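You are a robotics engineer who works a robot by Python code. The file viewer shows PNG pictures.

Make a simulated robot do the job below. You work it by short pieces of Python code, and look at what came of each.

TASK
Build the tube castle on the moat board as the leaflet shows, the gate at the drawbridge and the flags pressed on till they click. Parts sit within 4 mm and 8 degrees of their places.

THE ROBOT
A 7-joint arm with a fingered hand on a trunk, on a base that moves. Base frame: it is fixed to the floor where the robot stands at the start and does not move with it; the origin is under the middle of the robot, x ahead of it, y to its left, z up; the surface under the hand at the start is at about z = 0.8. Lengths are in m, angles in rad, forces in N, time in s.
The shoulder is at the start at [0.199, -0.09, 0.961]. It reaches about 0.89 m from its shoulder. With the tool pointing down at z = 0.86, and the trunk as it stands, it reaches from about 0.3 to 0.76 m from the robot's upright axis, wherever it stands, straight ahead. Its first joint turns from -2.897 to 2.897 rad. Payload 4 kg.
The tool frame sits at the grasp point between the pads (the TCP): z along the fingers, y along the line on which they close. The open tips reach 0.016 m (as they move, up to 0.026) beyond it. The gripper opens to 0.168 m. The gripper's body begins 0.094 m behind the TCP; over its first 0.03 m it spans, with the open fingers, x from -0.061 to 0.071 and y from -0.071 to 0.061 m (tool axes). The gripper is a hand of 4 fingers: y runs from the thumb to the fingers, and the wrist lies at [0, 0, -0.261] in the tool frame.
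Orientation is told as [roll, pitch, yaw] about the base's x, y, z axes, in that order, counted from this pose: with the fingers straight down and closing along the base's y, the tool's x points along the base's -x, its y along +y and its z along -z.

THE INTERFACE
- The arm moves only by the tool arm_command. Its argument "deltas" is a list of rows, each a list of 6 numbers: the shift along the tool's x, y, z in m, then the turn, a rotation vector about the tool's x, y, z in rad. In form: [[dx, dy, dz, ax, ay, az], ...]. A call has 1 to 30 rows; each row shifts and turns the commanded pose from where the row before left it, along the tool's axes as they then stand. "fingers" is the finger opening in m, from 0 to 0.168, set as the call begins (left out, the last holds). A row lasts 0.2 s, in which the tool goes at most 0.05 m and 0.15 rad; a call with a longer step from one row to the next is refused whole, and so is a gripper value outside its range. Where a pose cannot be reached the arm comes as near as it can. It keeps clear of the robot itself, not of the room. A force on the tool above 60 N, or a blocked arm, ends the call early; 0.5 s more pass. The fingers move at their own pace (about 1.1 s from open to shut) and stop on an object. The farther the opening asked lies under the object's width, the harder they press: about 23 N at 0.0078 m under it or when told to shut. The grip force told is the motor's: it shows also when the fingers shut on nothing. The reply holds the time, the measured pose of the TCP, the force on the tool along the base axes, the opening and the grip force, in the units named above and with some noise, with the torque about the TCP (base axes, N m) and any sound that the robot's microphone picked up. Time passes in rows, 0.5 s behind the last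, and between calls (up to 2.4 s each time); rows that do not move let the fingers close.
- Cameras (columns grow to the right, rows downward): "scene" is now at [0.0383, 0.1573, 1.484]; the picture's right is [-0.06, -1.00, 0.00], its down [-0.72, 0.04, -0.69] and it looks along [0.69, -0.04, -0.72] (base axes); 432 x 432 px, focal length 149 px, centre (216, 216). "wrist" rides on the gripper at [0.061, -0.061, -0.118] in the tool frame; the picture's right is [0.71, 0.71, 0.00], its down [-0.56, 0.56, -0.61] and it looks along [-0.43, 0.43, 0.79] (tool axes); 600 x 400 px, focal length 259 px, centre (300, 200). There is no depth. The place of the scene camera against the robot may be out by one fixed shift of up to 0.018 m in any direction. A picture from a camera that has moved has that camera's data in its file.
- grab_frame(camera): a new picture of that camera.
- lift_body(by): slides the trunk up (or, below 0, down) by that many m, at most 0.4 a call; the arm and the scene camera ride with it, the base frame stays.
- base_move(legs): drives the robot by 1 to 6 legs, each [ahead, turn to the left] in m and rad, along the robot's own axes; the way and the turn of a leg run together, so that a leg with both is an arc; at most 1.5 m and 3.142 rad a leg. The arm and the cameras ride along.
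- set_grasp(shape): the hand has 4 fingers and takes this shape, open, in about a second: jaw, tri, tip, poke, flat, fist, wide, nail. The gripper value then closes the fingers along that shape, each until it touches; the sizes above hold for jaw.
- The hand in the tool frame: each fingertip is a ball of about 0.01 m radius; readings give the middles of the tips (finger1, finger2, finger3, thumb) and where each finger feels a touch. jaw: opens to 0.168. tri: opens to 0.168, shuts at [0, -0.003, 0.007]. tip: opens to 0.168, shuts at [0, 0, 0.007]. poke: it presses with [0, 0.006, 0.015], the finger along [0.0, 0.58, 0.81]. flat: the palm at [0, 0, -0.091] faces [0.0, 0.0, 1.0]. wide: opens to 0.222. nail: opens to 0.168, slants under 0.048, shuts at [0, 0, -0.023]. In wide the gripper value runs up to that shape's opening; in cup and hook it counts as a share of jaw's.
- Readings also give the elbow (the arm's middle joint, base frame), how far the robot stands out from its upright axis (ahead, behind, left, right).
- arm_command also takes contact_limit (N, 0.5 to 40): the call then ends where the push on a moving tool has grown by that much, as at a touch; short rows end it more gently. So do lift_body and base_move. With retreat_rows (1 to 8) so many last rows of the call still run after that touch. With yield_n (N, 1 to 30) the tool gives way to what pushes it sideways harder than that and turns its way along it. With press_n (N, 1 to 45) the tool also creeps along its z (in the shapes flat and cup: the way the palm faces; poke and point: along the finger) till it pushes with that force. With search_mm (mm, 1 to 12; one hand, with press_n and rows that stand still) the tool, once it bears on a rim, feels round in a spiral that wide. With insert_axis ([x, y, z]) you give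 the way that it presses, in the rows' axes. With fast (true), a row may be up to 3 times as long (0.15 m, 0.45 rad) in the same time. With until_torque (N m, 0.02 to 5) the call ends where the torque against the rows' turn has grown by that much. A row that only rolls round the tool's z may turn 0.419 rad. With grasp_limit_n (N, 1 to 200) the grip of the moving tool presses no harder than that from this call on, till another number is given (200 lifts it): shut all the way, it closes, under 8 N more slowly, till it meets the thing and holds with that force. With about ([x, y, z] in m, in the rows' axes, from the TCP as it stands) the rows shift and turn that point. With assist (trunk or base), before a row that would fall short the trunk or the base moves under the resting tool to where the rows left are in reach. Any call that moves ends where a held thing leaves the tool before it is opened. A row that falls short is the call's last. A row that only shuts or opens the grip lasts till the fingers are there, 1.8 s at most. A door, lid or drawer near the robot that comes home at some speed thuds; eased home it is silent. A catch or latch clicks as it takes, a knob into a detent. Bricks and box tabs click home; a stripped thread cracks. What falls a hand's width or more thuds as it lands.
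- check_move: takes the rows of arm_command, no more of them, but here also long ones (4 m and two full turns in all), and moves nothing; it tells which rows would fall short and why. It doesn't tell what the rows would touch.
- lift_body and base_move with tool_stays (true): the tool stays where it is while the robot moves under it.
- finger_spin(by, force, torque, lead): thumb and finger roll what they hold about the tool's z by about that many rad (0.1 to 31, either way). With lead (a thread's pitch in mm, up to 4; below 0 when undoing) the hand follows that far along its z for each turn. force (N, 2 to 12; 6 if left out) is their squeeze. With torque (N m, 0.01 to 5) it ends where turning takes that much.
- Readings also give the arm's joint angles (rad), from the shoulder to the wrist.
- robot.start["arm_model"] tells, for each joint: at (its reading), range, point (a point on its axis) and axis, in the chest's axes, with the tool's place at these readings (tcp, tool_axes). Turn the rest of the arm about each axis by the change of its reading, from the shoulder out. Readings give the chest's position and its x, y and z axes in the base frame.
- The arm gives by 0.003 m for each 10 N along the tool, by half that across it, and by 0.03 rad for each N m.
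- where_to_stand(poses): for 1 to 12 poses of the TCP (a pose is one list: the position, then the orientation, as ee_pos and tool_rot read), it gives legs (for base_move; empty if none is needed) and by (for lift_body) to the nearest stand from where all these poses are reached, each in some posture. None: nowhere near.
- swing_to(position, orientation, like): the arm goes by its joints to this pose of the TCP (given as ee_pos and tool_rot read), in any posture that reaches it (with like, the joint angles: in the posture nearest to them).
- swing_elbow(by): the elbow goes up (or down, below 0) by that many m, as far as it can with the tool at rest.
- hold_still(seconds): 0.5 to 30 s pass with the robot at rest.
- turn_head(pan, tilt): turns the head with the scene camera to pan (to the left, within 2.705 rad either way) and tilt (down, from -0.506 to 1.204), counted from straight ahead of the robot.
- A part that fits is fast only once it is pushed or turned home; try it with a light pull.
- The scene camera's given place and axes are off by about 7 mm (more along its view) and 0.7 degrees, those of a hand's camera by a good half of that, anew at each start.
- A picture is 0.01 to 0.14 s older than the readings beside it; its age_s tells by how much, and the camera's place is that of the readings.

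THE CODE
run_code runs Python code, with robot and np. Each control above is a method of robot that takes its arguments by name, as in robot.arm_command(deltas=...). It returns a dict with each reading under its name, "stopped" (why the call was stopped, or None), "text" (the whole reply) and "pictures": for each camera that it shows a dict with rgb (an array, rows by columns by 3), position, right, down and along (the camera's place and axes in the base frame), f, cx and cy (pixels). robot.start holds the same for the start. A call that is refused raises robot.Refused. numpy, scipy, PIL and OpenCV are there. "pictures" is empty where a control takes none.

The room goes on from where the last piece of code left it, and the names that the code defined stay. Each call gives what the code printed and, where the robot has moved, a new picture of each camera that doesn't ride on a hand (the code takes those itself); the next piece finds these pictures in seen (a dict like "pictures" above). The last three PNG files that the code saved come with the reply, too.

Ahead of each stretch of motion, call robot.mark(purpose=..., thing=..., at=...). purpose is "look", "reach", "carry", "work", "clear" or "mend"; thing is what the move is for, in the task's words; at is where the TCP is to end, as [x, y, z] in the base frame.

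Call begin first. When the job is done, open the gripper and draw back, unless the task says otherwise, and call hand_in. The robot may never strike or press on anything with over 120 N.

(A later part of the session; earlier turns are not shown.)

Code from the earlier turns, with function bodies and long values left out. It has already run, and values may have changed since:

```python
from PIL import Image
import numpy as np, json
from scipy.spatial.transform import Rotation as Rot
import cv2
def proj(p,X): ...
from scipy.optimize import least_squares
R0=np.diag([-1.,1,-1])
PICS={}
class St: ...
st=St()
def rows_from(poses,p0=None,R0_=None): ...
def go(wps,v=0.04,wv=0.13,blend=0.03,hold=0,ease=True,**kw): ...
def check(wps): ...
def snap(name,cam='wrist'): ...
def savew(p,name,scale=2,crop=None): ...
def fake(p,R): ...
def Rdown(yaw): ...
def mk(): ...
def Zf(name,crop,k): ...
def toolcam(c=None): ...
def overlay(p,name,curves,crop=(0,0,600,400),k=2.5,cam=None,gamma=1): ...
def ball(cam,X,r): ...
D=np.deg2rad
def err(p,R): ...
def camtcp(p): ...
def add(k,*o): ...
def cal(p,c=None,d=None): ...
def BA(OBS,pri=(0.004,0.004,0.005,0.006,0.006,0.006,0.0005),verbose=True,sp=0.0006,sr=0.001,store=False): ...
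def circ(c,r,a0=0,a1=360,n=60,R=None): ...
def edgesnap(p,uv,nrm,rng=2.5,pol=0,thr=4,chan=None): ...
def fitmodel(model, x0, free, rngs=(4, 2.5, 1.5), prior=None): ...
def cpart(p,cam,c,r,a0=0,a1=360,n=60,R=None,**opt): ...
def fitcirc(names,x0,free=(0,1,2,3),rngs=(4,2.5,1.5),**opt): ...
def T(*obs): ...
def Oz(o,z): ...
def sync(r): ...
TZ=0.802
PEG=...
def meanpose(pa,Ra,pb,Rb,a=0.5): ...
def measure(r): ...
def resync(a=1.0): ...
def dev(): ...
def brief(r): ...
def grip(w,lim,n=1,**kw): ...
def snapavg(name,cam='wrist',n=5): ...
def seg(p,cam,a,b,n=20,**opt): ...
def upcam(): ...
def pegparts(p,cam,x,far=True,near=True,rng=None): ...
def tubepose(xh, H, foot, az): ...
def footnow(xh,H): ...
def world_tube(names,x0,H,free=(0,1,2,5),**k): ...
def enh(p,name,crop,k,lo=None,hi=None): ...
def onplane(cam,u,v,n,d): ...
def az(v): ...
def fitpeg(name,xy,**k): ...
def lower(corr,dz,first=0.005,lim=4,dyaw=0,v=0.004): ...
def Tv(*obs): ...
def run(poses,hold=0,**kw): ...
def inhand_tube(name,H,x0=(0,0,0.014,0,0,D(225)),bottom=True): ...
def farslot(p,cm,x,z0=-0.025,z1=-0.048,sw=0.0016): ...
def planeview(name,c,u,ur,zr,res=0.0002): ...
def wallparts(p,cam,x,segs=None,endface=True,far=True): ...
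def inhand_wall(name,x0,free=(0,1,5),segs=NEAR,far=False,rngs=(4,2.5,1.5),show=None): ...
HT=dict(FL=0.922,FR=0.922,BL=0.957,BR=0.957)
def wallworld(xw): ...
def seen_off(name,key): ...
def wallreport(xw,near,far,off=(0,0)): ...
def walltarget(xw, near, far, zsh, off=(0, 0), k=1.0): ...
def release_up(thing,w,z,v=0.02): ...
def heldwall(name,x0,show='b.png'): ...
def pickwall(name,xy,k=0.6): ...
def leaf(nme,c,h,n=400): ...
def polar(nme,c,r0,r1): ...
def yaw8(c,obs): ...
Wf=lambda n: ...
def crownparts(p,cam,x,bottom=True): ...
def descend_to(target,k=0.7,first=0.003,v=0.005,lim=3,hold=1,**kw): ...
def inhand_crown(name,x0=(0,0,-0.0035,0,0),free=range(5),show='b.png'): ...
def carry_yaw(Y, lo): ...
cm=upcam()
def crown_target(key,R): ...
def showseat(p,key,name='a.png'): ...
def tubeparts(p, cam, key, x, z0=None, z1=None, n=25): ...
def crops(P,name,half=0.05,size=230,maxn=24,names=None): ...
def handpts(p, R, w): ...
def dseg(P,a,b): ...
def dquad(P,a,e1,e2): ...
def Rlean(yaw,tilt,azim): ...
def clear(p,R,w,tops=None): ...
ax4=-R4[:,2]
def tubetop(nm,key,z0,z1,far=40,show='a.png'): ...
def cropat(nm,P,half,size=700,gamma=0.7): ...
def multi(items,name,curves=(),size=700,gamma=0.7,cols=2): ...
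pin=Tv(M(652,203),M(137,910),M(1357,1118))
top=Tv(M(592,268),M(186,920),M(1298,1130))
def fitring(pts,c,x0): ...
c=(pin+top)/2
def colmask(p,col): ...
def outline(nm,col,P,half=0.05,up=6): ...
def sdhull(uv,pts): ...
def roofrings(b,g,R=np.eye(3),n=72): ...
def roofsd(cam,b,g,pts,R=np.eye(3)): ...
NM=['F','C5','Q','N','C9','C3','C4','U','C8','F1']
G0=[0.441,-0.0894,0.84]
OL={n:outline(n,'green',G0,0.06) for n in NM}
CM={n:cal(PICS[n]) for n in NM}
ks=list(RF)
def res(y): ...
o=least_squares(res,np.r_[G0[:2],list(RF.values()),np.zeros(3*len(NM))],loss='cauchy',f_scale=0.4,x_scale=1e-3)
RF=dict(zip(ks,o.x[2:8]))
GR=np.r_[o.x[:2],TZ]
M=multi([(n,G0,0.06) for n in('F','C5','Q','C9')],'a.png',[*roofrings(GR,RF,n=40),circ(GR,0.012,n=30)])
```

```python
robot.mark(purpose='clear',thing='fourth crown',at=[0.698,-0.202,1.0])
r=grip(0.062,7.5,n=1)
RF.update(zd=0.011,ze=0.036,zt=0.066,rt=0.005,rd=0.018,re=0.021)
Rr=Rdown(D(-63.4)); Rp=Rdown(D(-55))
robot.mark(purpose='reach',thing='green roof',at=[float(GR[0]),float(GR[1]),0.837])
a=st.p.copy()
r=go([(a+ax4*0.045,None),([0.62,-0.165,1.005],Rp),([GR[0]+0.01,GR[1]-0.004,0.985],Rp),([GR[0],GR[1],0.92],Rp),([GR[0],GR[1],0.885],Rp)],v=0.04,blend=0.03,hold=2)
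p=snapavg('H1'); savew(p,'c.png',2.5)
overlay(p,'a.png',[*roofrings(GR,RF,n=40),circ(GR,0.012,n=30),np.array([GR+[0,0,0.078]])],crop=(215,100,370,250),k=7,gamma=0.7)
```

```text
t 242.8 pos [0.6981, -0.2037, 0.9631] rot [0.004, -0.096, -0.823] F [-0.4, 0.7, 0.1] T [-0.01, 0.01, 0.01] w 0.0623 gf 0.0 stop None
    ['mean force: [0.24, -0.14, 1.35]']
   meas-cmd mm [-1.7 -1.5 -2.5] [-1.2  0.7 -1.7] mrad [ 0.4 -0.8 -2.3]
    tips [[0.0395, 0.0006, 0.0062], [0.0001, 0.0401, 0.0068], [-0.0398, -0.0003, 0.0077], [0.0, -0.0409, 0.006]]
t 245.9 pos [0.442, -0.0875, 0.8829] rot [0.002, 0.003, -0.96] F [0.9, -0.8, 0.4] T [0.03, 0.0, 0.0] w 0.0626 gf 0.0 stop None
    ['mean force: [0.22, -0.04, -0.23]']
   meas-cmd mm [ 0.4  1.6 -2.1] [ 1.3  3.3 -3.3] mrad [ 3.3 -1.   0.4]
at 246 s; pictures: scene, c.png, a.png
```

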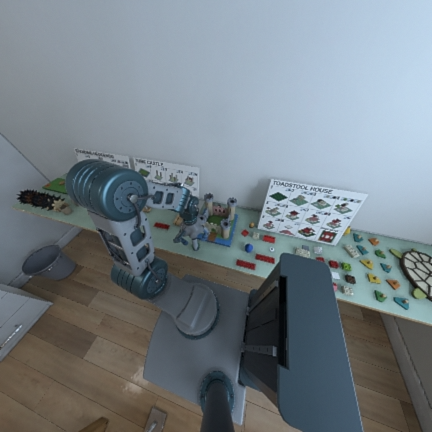

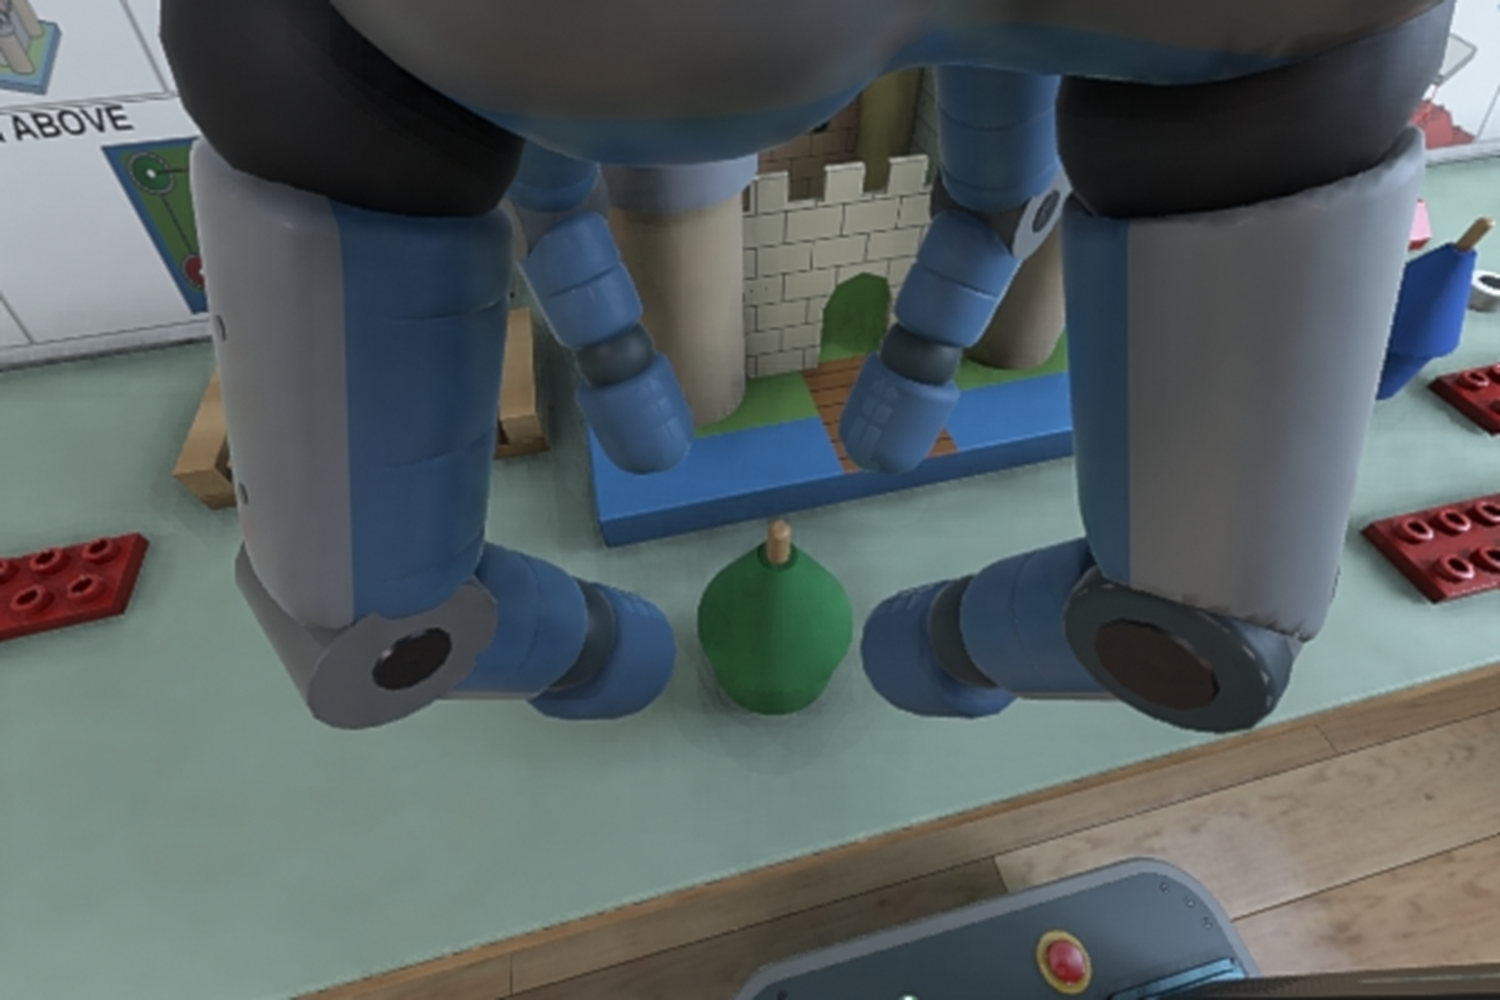

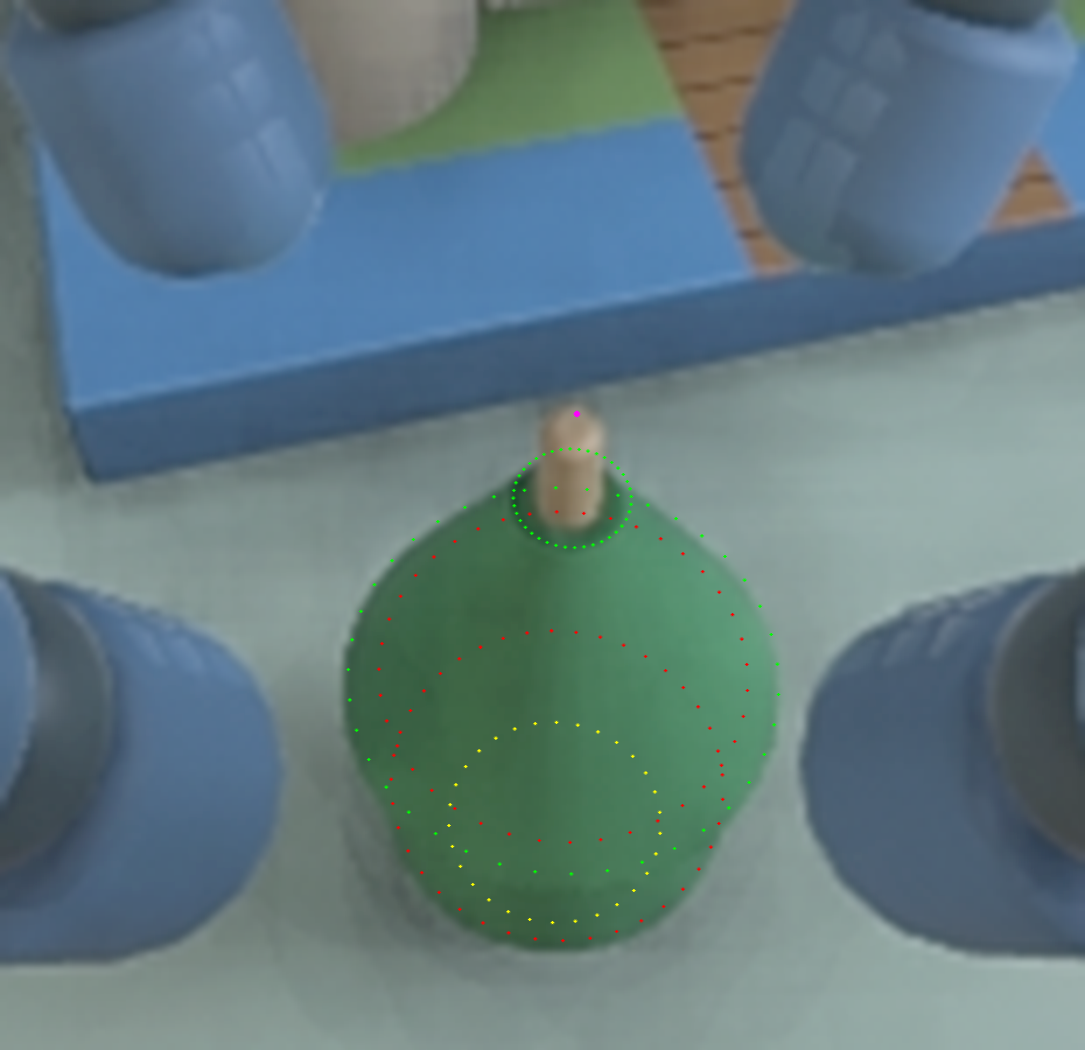

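```python
def fitroof(nm,col,b0,cam=None,tilt=False,zfree=False,P=None,show='a.png',half=0.045,mask=None):
    p=PICS[nm]; c_=cal(p) if cam is None else cam
    pts=outline(nm,col,np.asarray(b0)+[0,0,0.038] if P is None else P,half)
    y=np.r_[b0,0,0]; fr=[0,1]+([2] if zfree else [])+([3,4] if tilt else [])
    def Rb(y): 
        R=Rot.from_rotvec([y[3],y[4],0]).as_matrix(); return y[:3]+[0,0,0.028]-R@[0,0,0.028],R
    for thr in(8,2.5,1.2):
        b,R=Rb(y); k=np.abs(roofsd(c_,b,RF,pts,R))<thr
        def res(v):
            yy=y.copy(); yy[fr]=v; b,R=Rb(yy); return roofsd(c_,b,RF,pts[k],R)
        o=least_squares(res,y[fr],loss='cauchy',f_scale=0.3,x_scale=1e-3); y[fr]=o.x
    b,R=Rb(y); print('  roof base',b.round(4),'tilt',(y[3:]*1000).round(0),'n',k.sum(),'med',np.median(np.abs(o.fun)).round(2))
    if show:
        u,v=proj(c_,(b+[0,0,0.04])[None])[0]
        overlay(p,show,[proj(c_,q) for q in roofrings(b,RF,R,n=40)]+[pts[k],proj(c_,circ(b,0.012,n=30,R=R))],crop=(int(u-75),int(v-75),int(u+75),int(v+75)),k=7,gamma=0.7)
    return b,R
b,_=fitroof('H1','green',GR); print(b-GR, st.mp)
RZ=0.8365
r=descend_to([b[0],b[1],RZ+0.0005],k=0.6,first=0.008,v=0.008,lim=3)
p=snapavg('H2'); b2,_=fitroof('H2','green',b); print(b2[:2]-st.mp[:2], st.mp[2])
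```

```text
roof base [ 0.4405 -0.0888  0.802 ] tilt [0. 0.] n 178 med 0.28
[-0.0011  0.0003  0.    ] [ 0.4425 -0.0867  0.8823]
t 248.1 pos [0.439, -0.0915, 0.8376] rot [0.002, 0.003, -0.96] F [-0.7, -0.3, -0.5] T [0.0, -0.01, 0.02] w 0.0626 gf 0.0 stop None
   meas-cmd mm [-1.  -1.2 -2.1] [-1.1  0.6 -2.3] mrad [ 3.6 -0.3  0.9]
  roof base [ 0.4398 -0.0892  0.802 ] tilt [0. 0.] n 197 med 0.3
[0.0009 0.0014] 0.8375048451939113
at 248 s; pictures: scene, a.png
```

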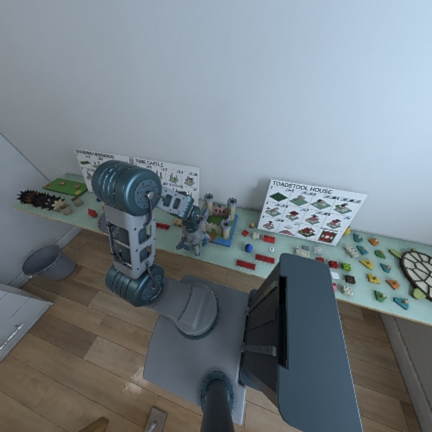

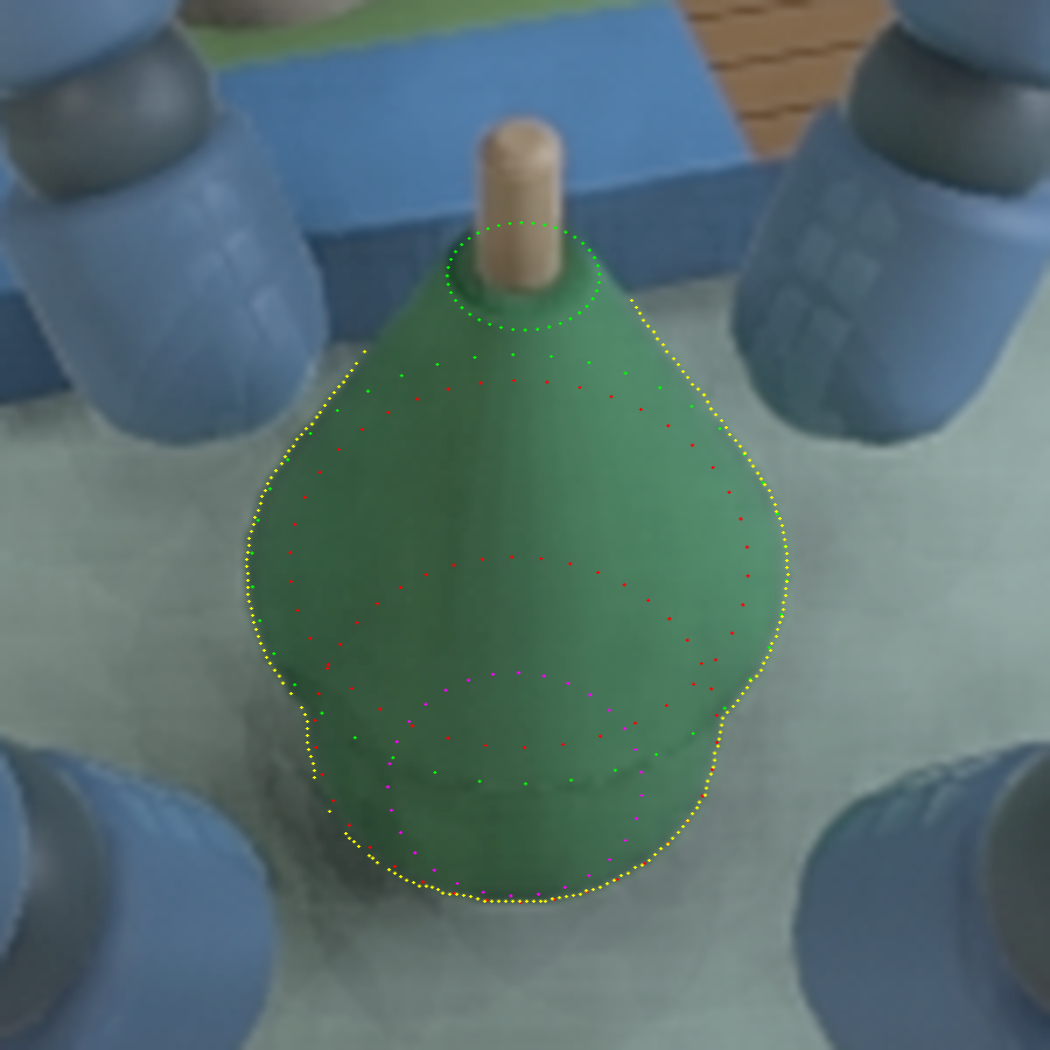

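```python
r=run([(st.p+[0.0007,0.0011,-0.001],st.R)],hold=0,fingers=0.05,grasp_limit_n=7.5)
r=grip(0.0,7.5)
p=snapavg('H3'); b3,R3=fitroof('H3','green',b2,tilt=True); print(b3-st.mp)
```

```text
t 248.8 pos [0.4402, -0.0893, 0.8373] rot [0.002, 0.001, -0.96] F [0.4, 0.2, 0.7] T [0.04, 0.0, 0.02] w 0.0532 gf 3.0 stop None
   meas-cmd mm [-0.5 -0.1 -1.4] [-0.4  1.1 -1.5] mrad [ 2.3 -2.1  1.2]
t 250.2 pos [0.4402, -0.0893, 0.8374] rot [0.002, 0.001, -0.96] F [-0.1, 1.1, 0.4] T [0.0, 0.0, -0.03] w 0.0354 gf 7.2 stop None
    ['mean force: [-0.36, 0.16, -0.19]', 'touch: [[0.018, -0.0009, 0.0039], [0.0, 0.0202, 0.0044], [-0.0196, 0.0011, 0.0043], [-0.0015, -0.0177, 0.0042]]']
   meas-cmd mm [-0.5 -0.1 -1.3] [-0.4  1.1 -1.4] mrad [ 2.4 -2.1  1.1]
    tips [[0.0251, 0.0, 0.0056], [0.0005, 0.0264, 0.0067], [-0.0273, -0.0003, 0.0056], [0.0003, -0.025, 0.0064]]
  roof base [ 0.4473 -0.0864  0.8027] tilt [  75. -217.] n 139 med 0.51
[ 0.0071  0.0023 -0.0346]
at 250 s; pictures: scene, a.png
```

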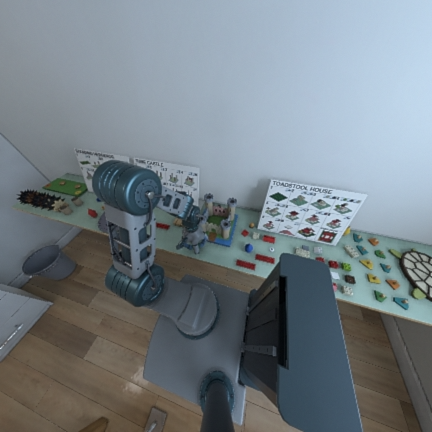

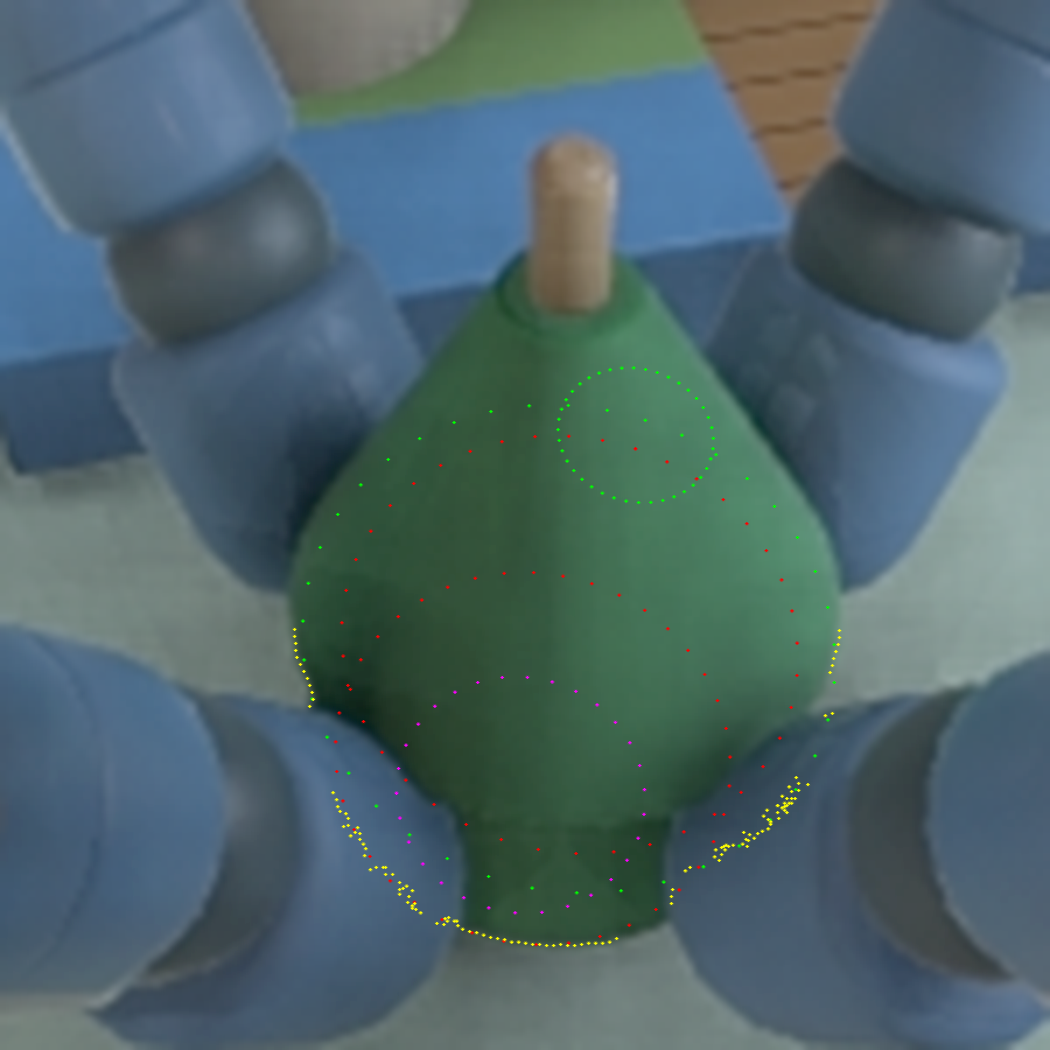

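```python
def colmask(p,col):
    a=p['rgb'].astype(float)+3; R_,G_,B_=a[...,0],a[...,1],a[...,2]; S=a.sum(2)
    return {'green':(G_-(R_+B_)/2)/S/0.115,'blue':(B_-G_)/S/0.22,'red':(R_-G_)/S/0.18,'yellow':((R_+G_)/2-B_)/S/0.14}[col]
b3,R3=fitroof('H3','green',np.r_[st.mp[:2],TZ],tilt=True); print(b3-st.mp)
b2_,R2_=fitroof('H2','green',b2,tilt=True,show='b.png'); print(b2_-PICS['H2']['tcp'])
```

```text
  roof base [ 0.4429 -0.0875  0.802 ] tilt [33. 38.] n 147 med 0.27
[ 0.0027  0.0012 -0.0353]
  roof base [ 0.4402 -0.0888  0.802 ] tilt [  2. -10.] n 238 med 0.16
[ 0.0013  0.0018 -0.0355]
at 250 s; pictures: a.png, b.png
```

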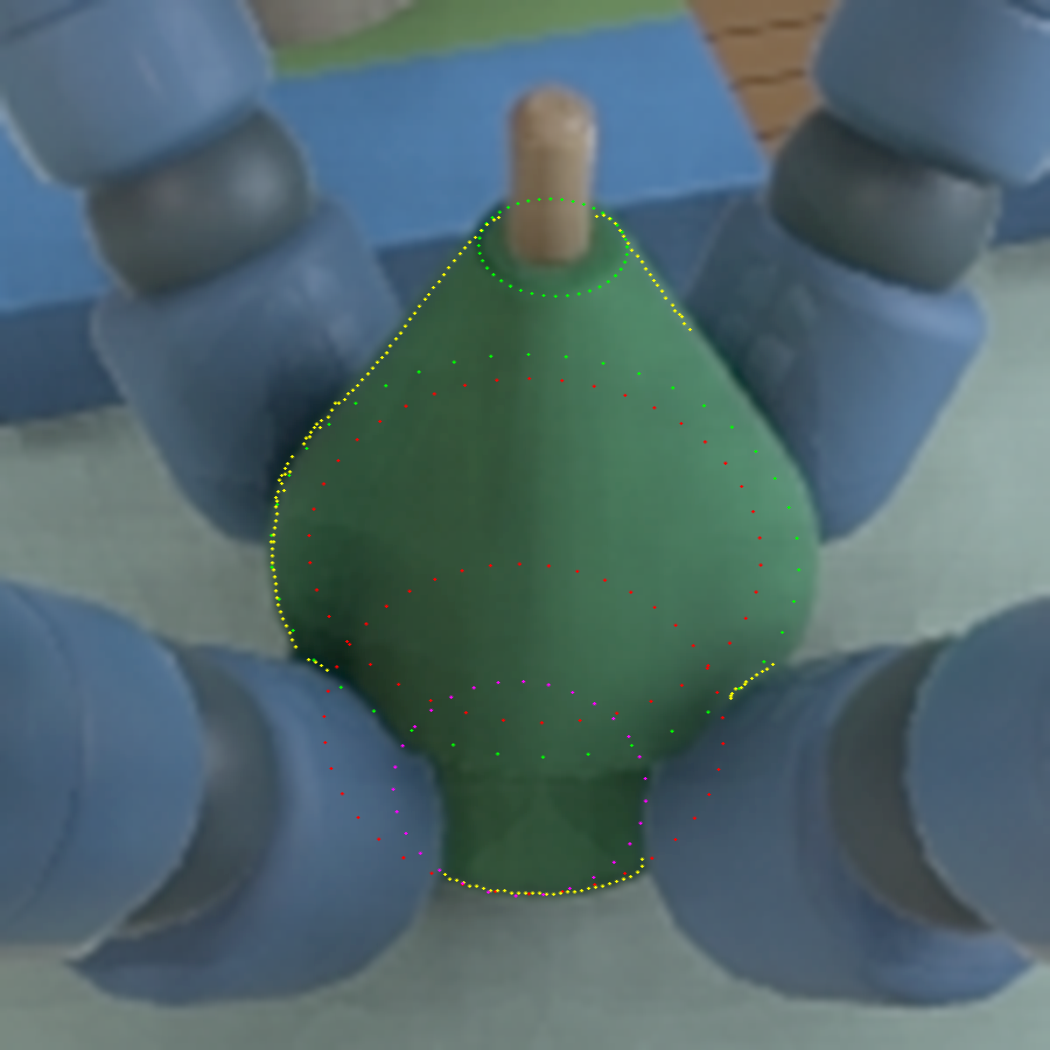

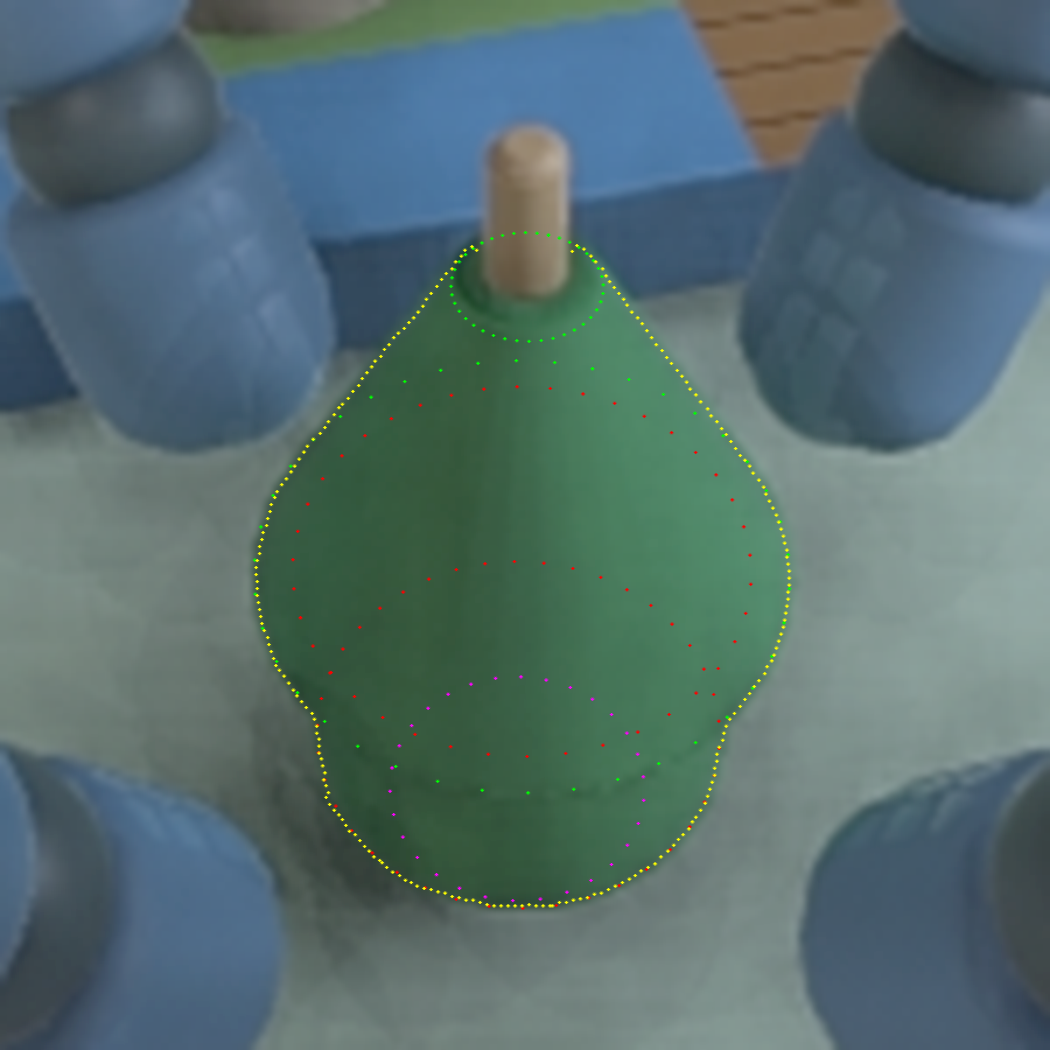

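```python
def silh(p,cam,b,R,z0,r0,z1,r1,t0=0.05,t1=0.95,n=14,**opt):
    # the two outline edges of a cone piece
    c=R.T@(cam['position']-b); k=(r1-r0)/(z1-z0); rc=r0+k*(c[2]-z0); d=np.hypot(c[0],c[1]); a=np.arctan2(c[1],c[0]); h=np.arccos(np.clip(rc/d,-1,1)); o=[]
    for s in(1,-1):
        u=np.array([np.cos(a+s*h),np.sin(a+s*h),0]); A=b+R@(u*r0+[0,0,z0]); B=b+R@(u*r1+[0,0,z1])
        o.append(seg(p,cam,A+(B-A)*t0,A+(B-A)*t1,n,**opt))
    return o
def roofbR(x):
    R=Rot.from_rotvec([x[3],x[4],0]).as_matrix(); return np.array(x[:3])+[0,0,0.03]-R@[0,0,0.03],R
def roofparts(p,cam,x,g=None,arc=20):
    g=g or RF; b,R=roofbR(x); c=R.T@(cam['position']-b); a=np.rad2deg(np.arctan2(c[1],c[0]))
    o=silh(p,cam,b,R,g['ze'],g['re'],g['zt'],g['rt'],0.1,0.92,16,thr=5)
    o+=[cpart(p,cam,b+R@[0,0,g['ze']],g['re'],a+s*82-14,a+s*82+14,10,R=R,thr=5) for s in(1,-1)]
    o+=[cpart(p,cam,b+R@[0,0,g['zd']],g['rd'],a-arc,a+arc,20,R=R,thr=4)]
    o+=silh(p,cam,b,R,g['zt'],g['rp'],g['zt']+0.009,g['rp'],0.1,0.9,6,thr=5)
    o+=[cpart(p,cam,b+R@[0,0,g['zt']],g['rp'],a-50,a+50,8,R=R,thr=5)]
    return o
RF['rp']=0.0027; kk=['rd','re','zt','rt','rp','zd']
def mdl(x):
    g=dict(RF); g.update(zip(kk,x[6:])); o=[]
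    for n,xx in(('H1',x[0:3]),('H2',x[3:6])): o+=roofparts(PICS[n],cal(PICS[n]),[*xx,0,0],g,arc=70)
    return o
x0=np.r_[b,b2,[RF[k] for k in kk]]
xx,_=fitmodel(mdl,x0,[0,1,3,4,6,7,8,9,10,11],rngs=(2.5,1.5,1.2)); RF.update(zip(kk,xx[6:])); print({k:round(float(v),4) for k,v in RF.items()})
def inhand_roof(nm,x0,free=(0,1,3,4),show='b.png',rngs=(4,2,1.5)):
    p=PICS[nm]; x,_=fitmodel(lambda x:roofparts(p,cm,x),x0,free,rngs=rngs); b,R=roofbR(x)
    print('   stub foot mm',(b*1000).round(1),'tilt mrad',(x[3:5]*1000).round(0))
    if show: overlay(p,show,[proj(cm,q[2]) for q in roofparts(p,cm,x)],crop=(215,110,370,260),k=7,gamma=0.7)
    return x
x2=inhand_roof('H2',[0,0,TZ-PICS['H2']['tcp'][2],0,0],show='a.png')
xr=inhand_roof('H3',[0,0,TZ-PICS['H3']['tcp'][2],0,0])
```

```text
fit [ 0.4406 -0.0886  0.802   0.44   -0.089   0.802   0.0184  0.0213  0.067
  0.0046  0.0026  0.0114] n 180 med px 0.13
{'zd': 0.0114, 'rd': 0.0184, 'ze': 0.036, 're': 0.0213, 'zt': 0.067, 'rt': 0.0046, 'rp': 0.0026}
  fit [-0.0007  0.0018 -0.0355 -0.0033 -0.0035] n 92 med px 0.13
   stub foot mm [ -0.6   1.7 -35.5] tilt mrad [-3. -3.]
  fit [ 0.0042  0.0041 -0.0354  0.0034 -0.0157] n 62 med px 0.11
   stub foot mm [  4.6   4.2 -35.4] tilt mrad [  3. -16.]
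at 250 s; pictures: a.png, b.png
```

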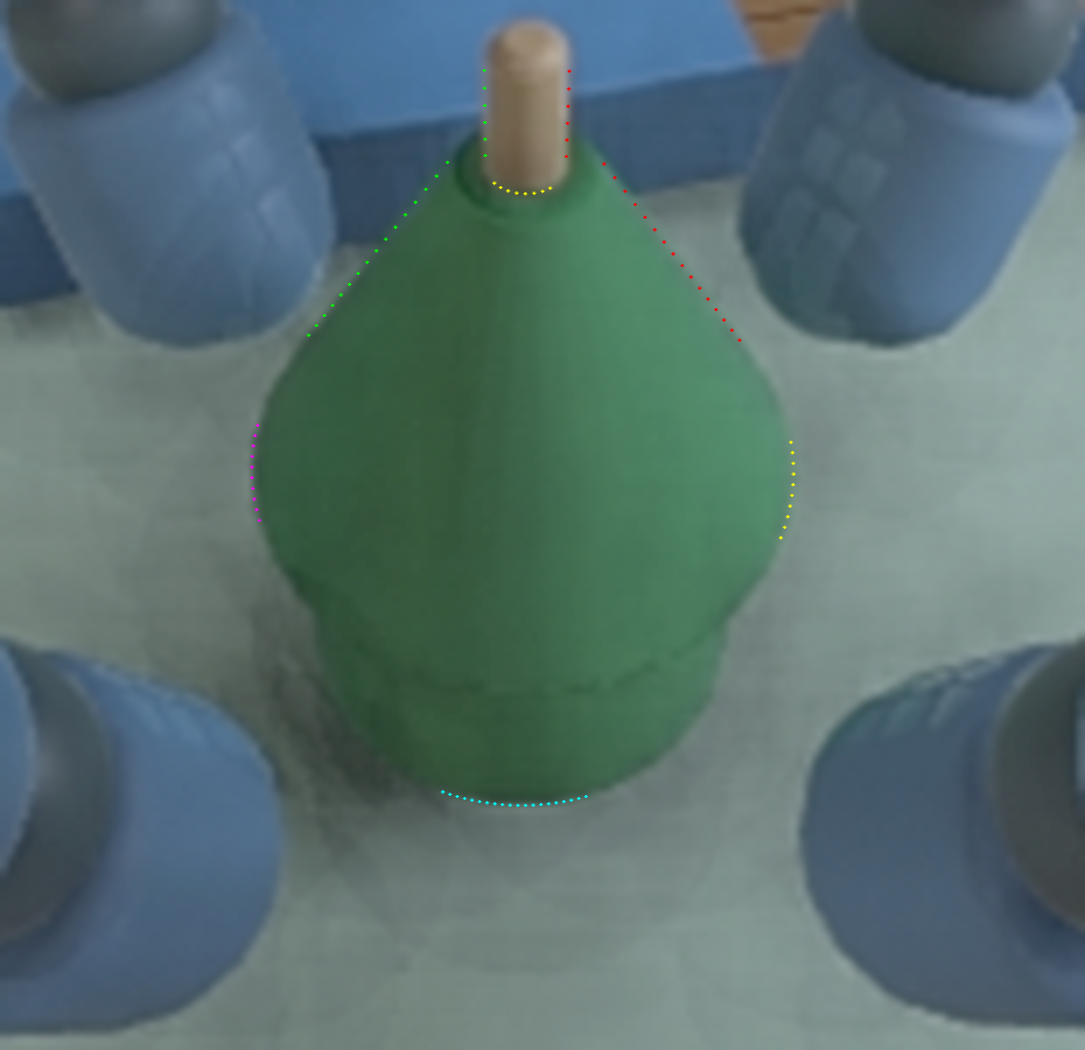

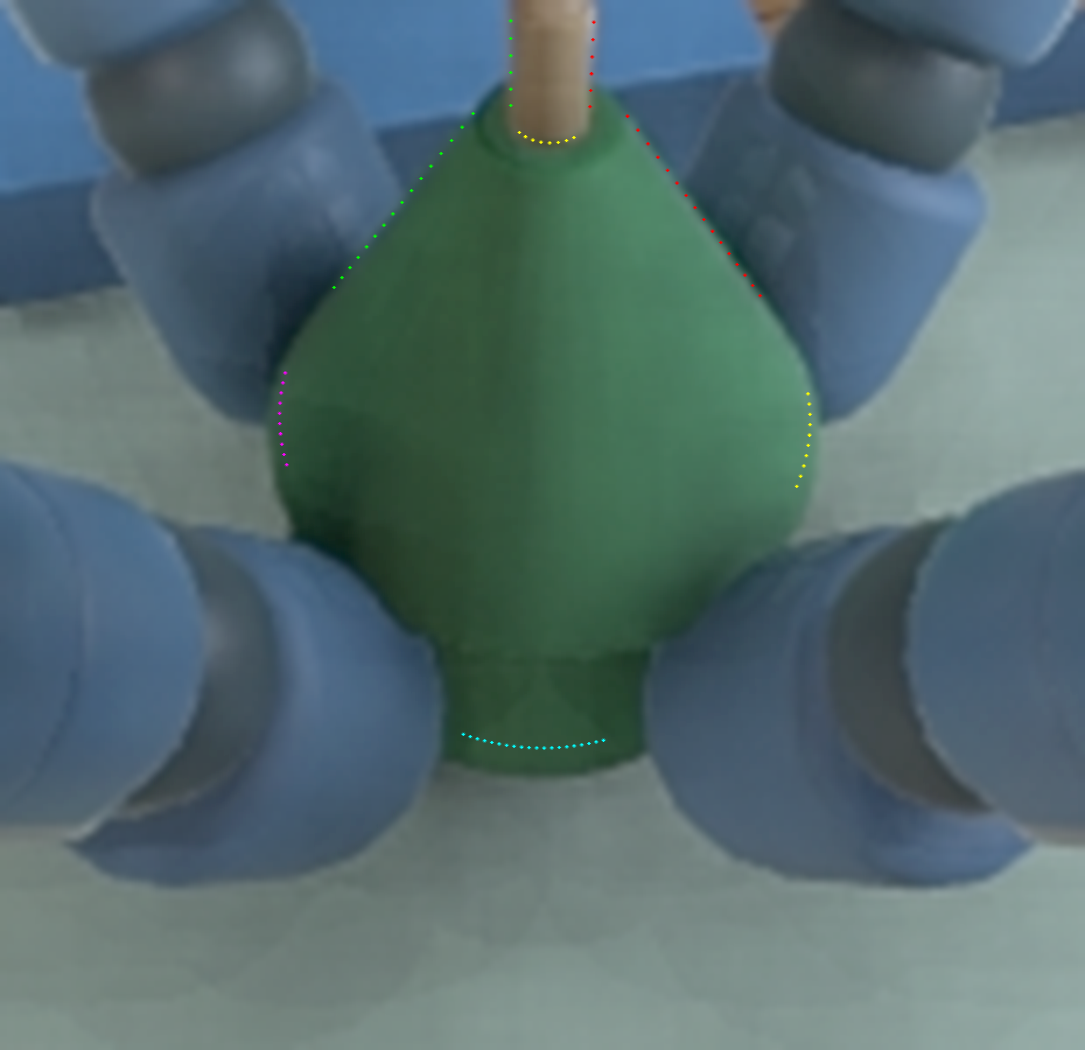

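```python
xr=inhand_roof('H3',[0.001,0.001,-0.033,-0.03,0.03],free=(0,1,2,3,4),rngs=(4,3,2,1.5))
xq=inhand_roof('H2',x2,free=(0,1,2,3,4),show=None)
```

```text
fit [ 0.0008  0.001  -0.0318 -0.0038 -0.0066] n 88 med px 0.1
   stub foot mm [  1.    0.9 -31.8] tilt mrad [-4. -7.]
  fit [-0.0007  0.0018 -0.0355 -0.0029 -0.0039] n 92 med px 0.12
   stub foot mm [ -0.6   1.7 -35.5] tilt mrad [-3. -4.]
at 250 s; pictures: b.png
```

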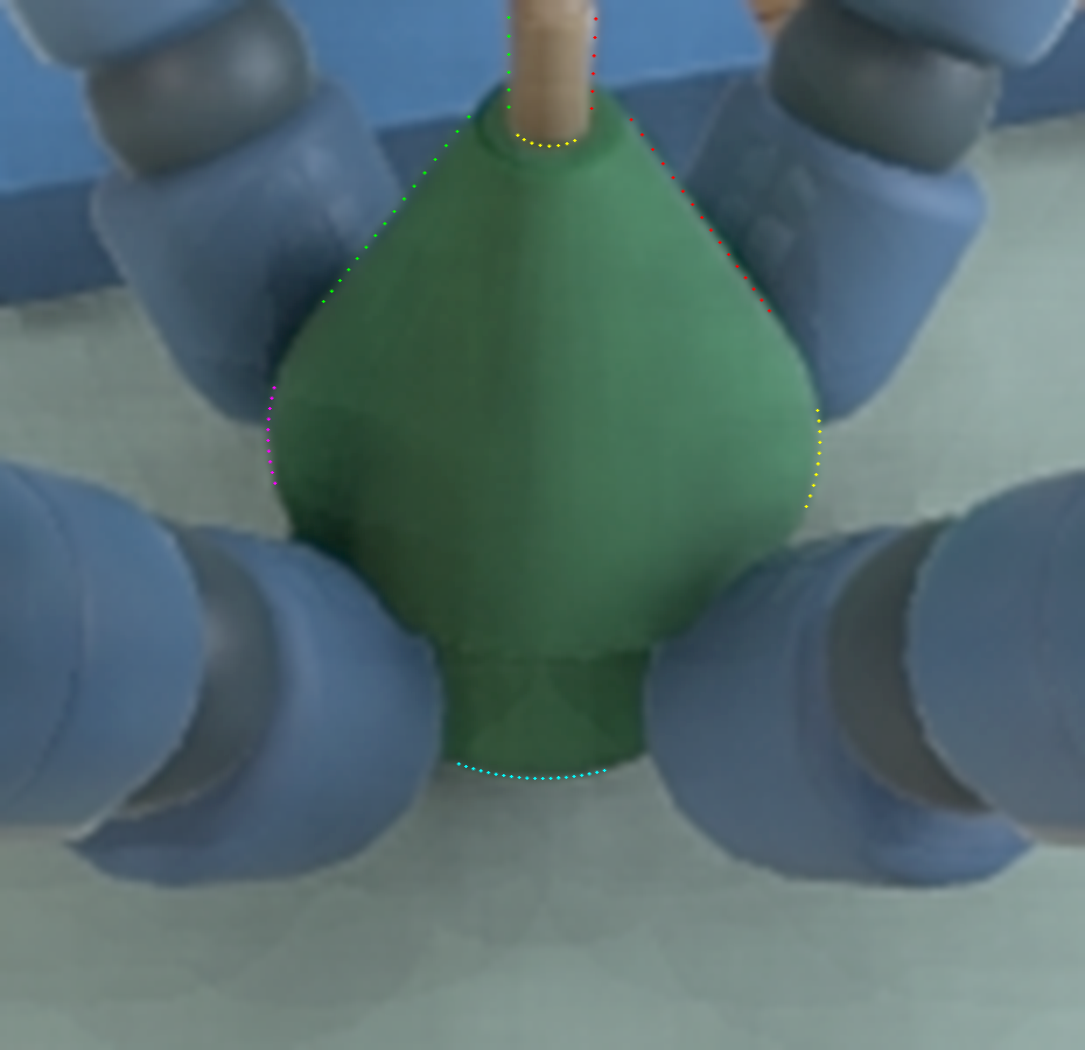

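```python
DK={k:HT[k]+0.003 for k in HT}
def roof_target(key,R):
    b,_=roofbR(xr); off=R@R0@b; return np.r_[PEG[key]-off[:2],DK[key]-RF['zd']-off[2]]
tg=roof_target('BL',Rr); print(tg)
robot.mark(purpose='carry',thing='green roof',at=tg.round(4).tolist())
a=st.p.copy()
r=go([(a+[0,0,0.10],None),([0.50,-0.085,1.015],Rr),([tg[0],tg[1],1.03],Rr),([tg[0],tg[1],tg[2]+0.024],Rr)],v=0.04,blend=0.025,hold=3)
p=snapavg('H4'); savew(p,'c.png',2.5)
xr=inhand_roof('H4',xr,free=(0,1,2,3,4),rngs=(2,1.5))
overlay(p,'a.png',[circ([*PEG['BL'],DK['BL']+z],0.026) for z in(0.008,0,-0.017)]+[circ([*PEG['BL'],DK['BL']],0.013)],crop=(210,70,380,240),k=7,gamma=0.7)
print(roof_target('BL',st.mR)-st.mp)
```

```text
[ 0.6884 -0.0677  0.9804]
t 253.3 pos [0.6852, -0.0689, 1.0029] rot [0.0, -0.001, -1.105] F [-0.2, 1.0, 0.4] T [0.0, -0.01, 0.01] w 0.0354 gf 7.5 stop None
    ['mean force: [0.45, 0.06, -0.47]', 'touch: [[0.0181, -0.0013, 0.0049], [-0.0001, 0.0199, 0.0049], [-0.0204, 0.0012, 0.0051], [-0.001, -0.0177, 0.0051]]']
   meas-cmd mm [-3.2 -1.2 -1.5] [-3.4  1.9 -2.2] mrad [-1.2 -1.3  2. ]
  fit [ 0.0007  0.001  -0.0316 -0.0068 -0.0087] n 88 med px 0.2
   stub foot mm [  1.    0.8 -31.6] tilt mrad [-7. -9.]
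[ 0.0034 -0.0003 -0.0223]
at 253 s; pictures: scene, c.png, b.png, a.png
```

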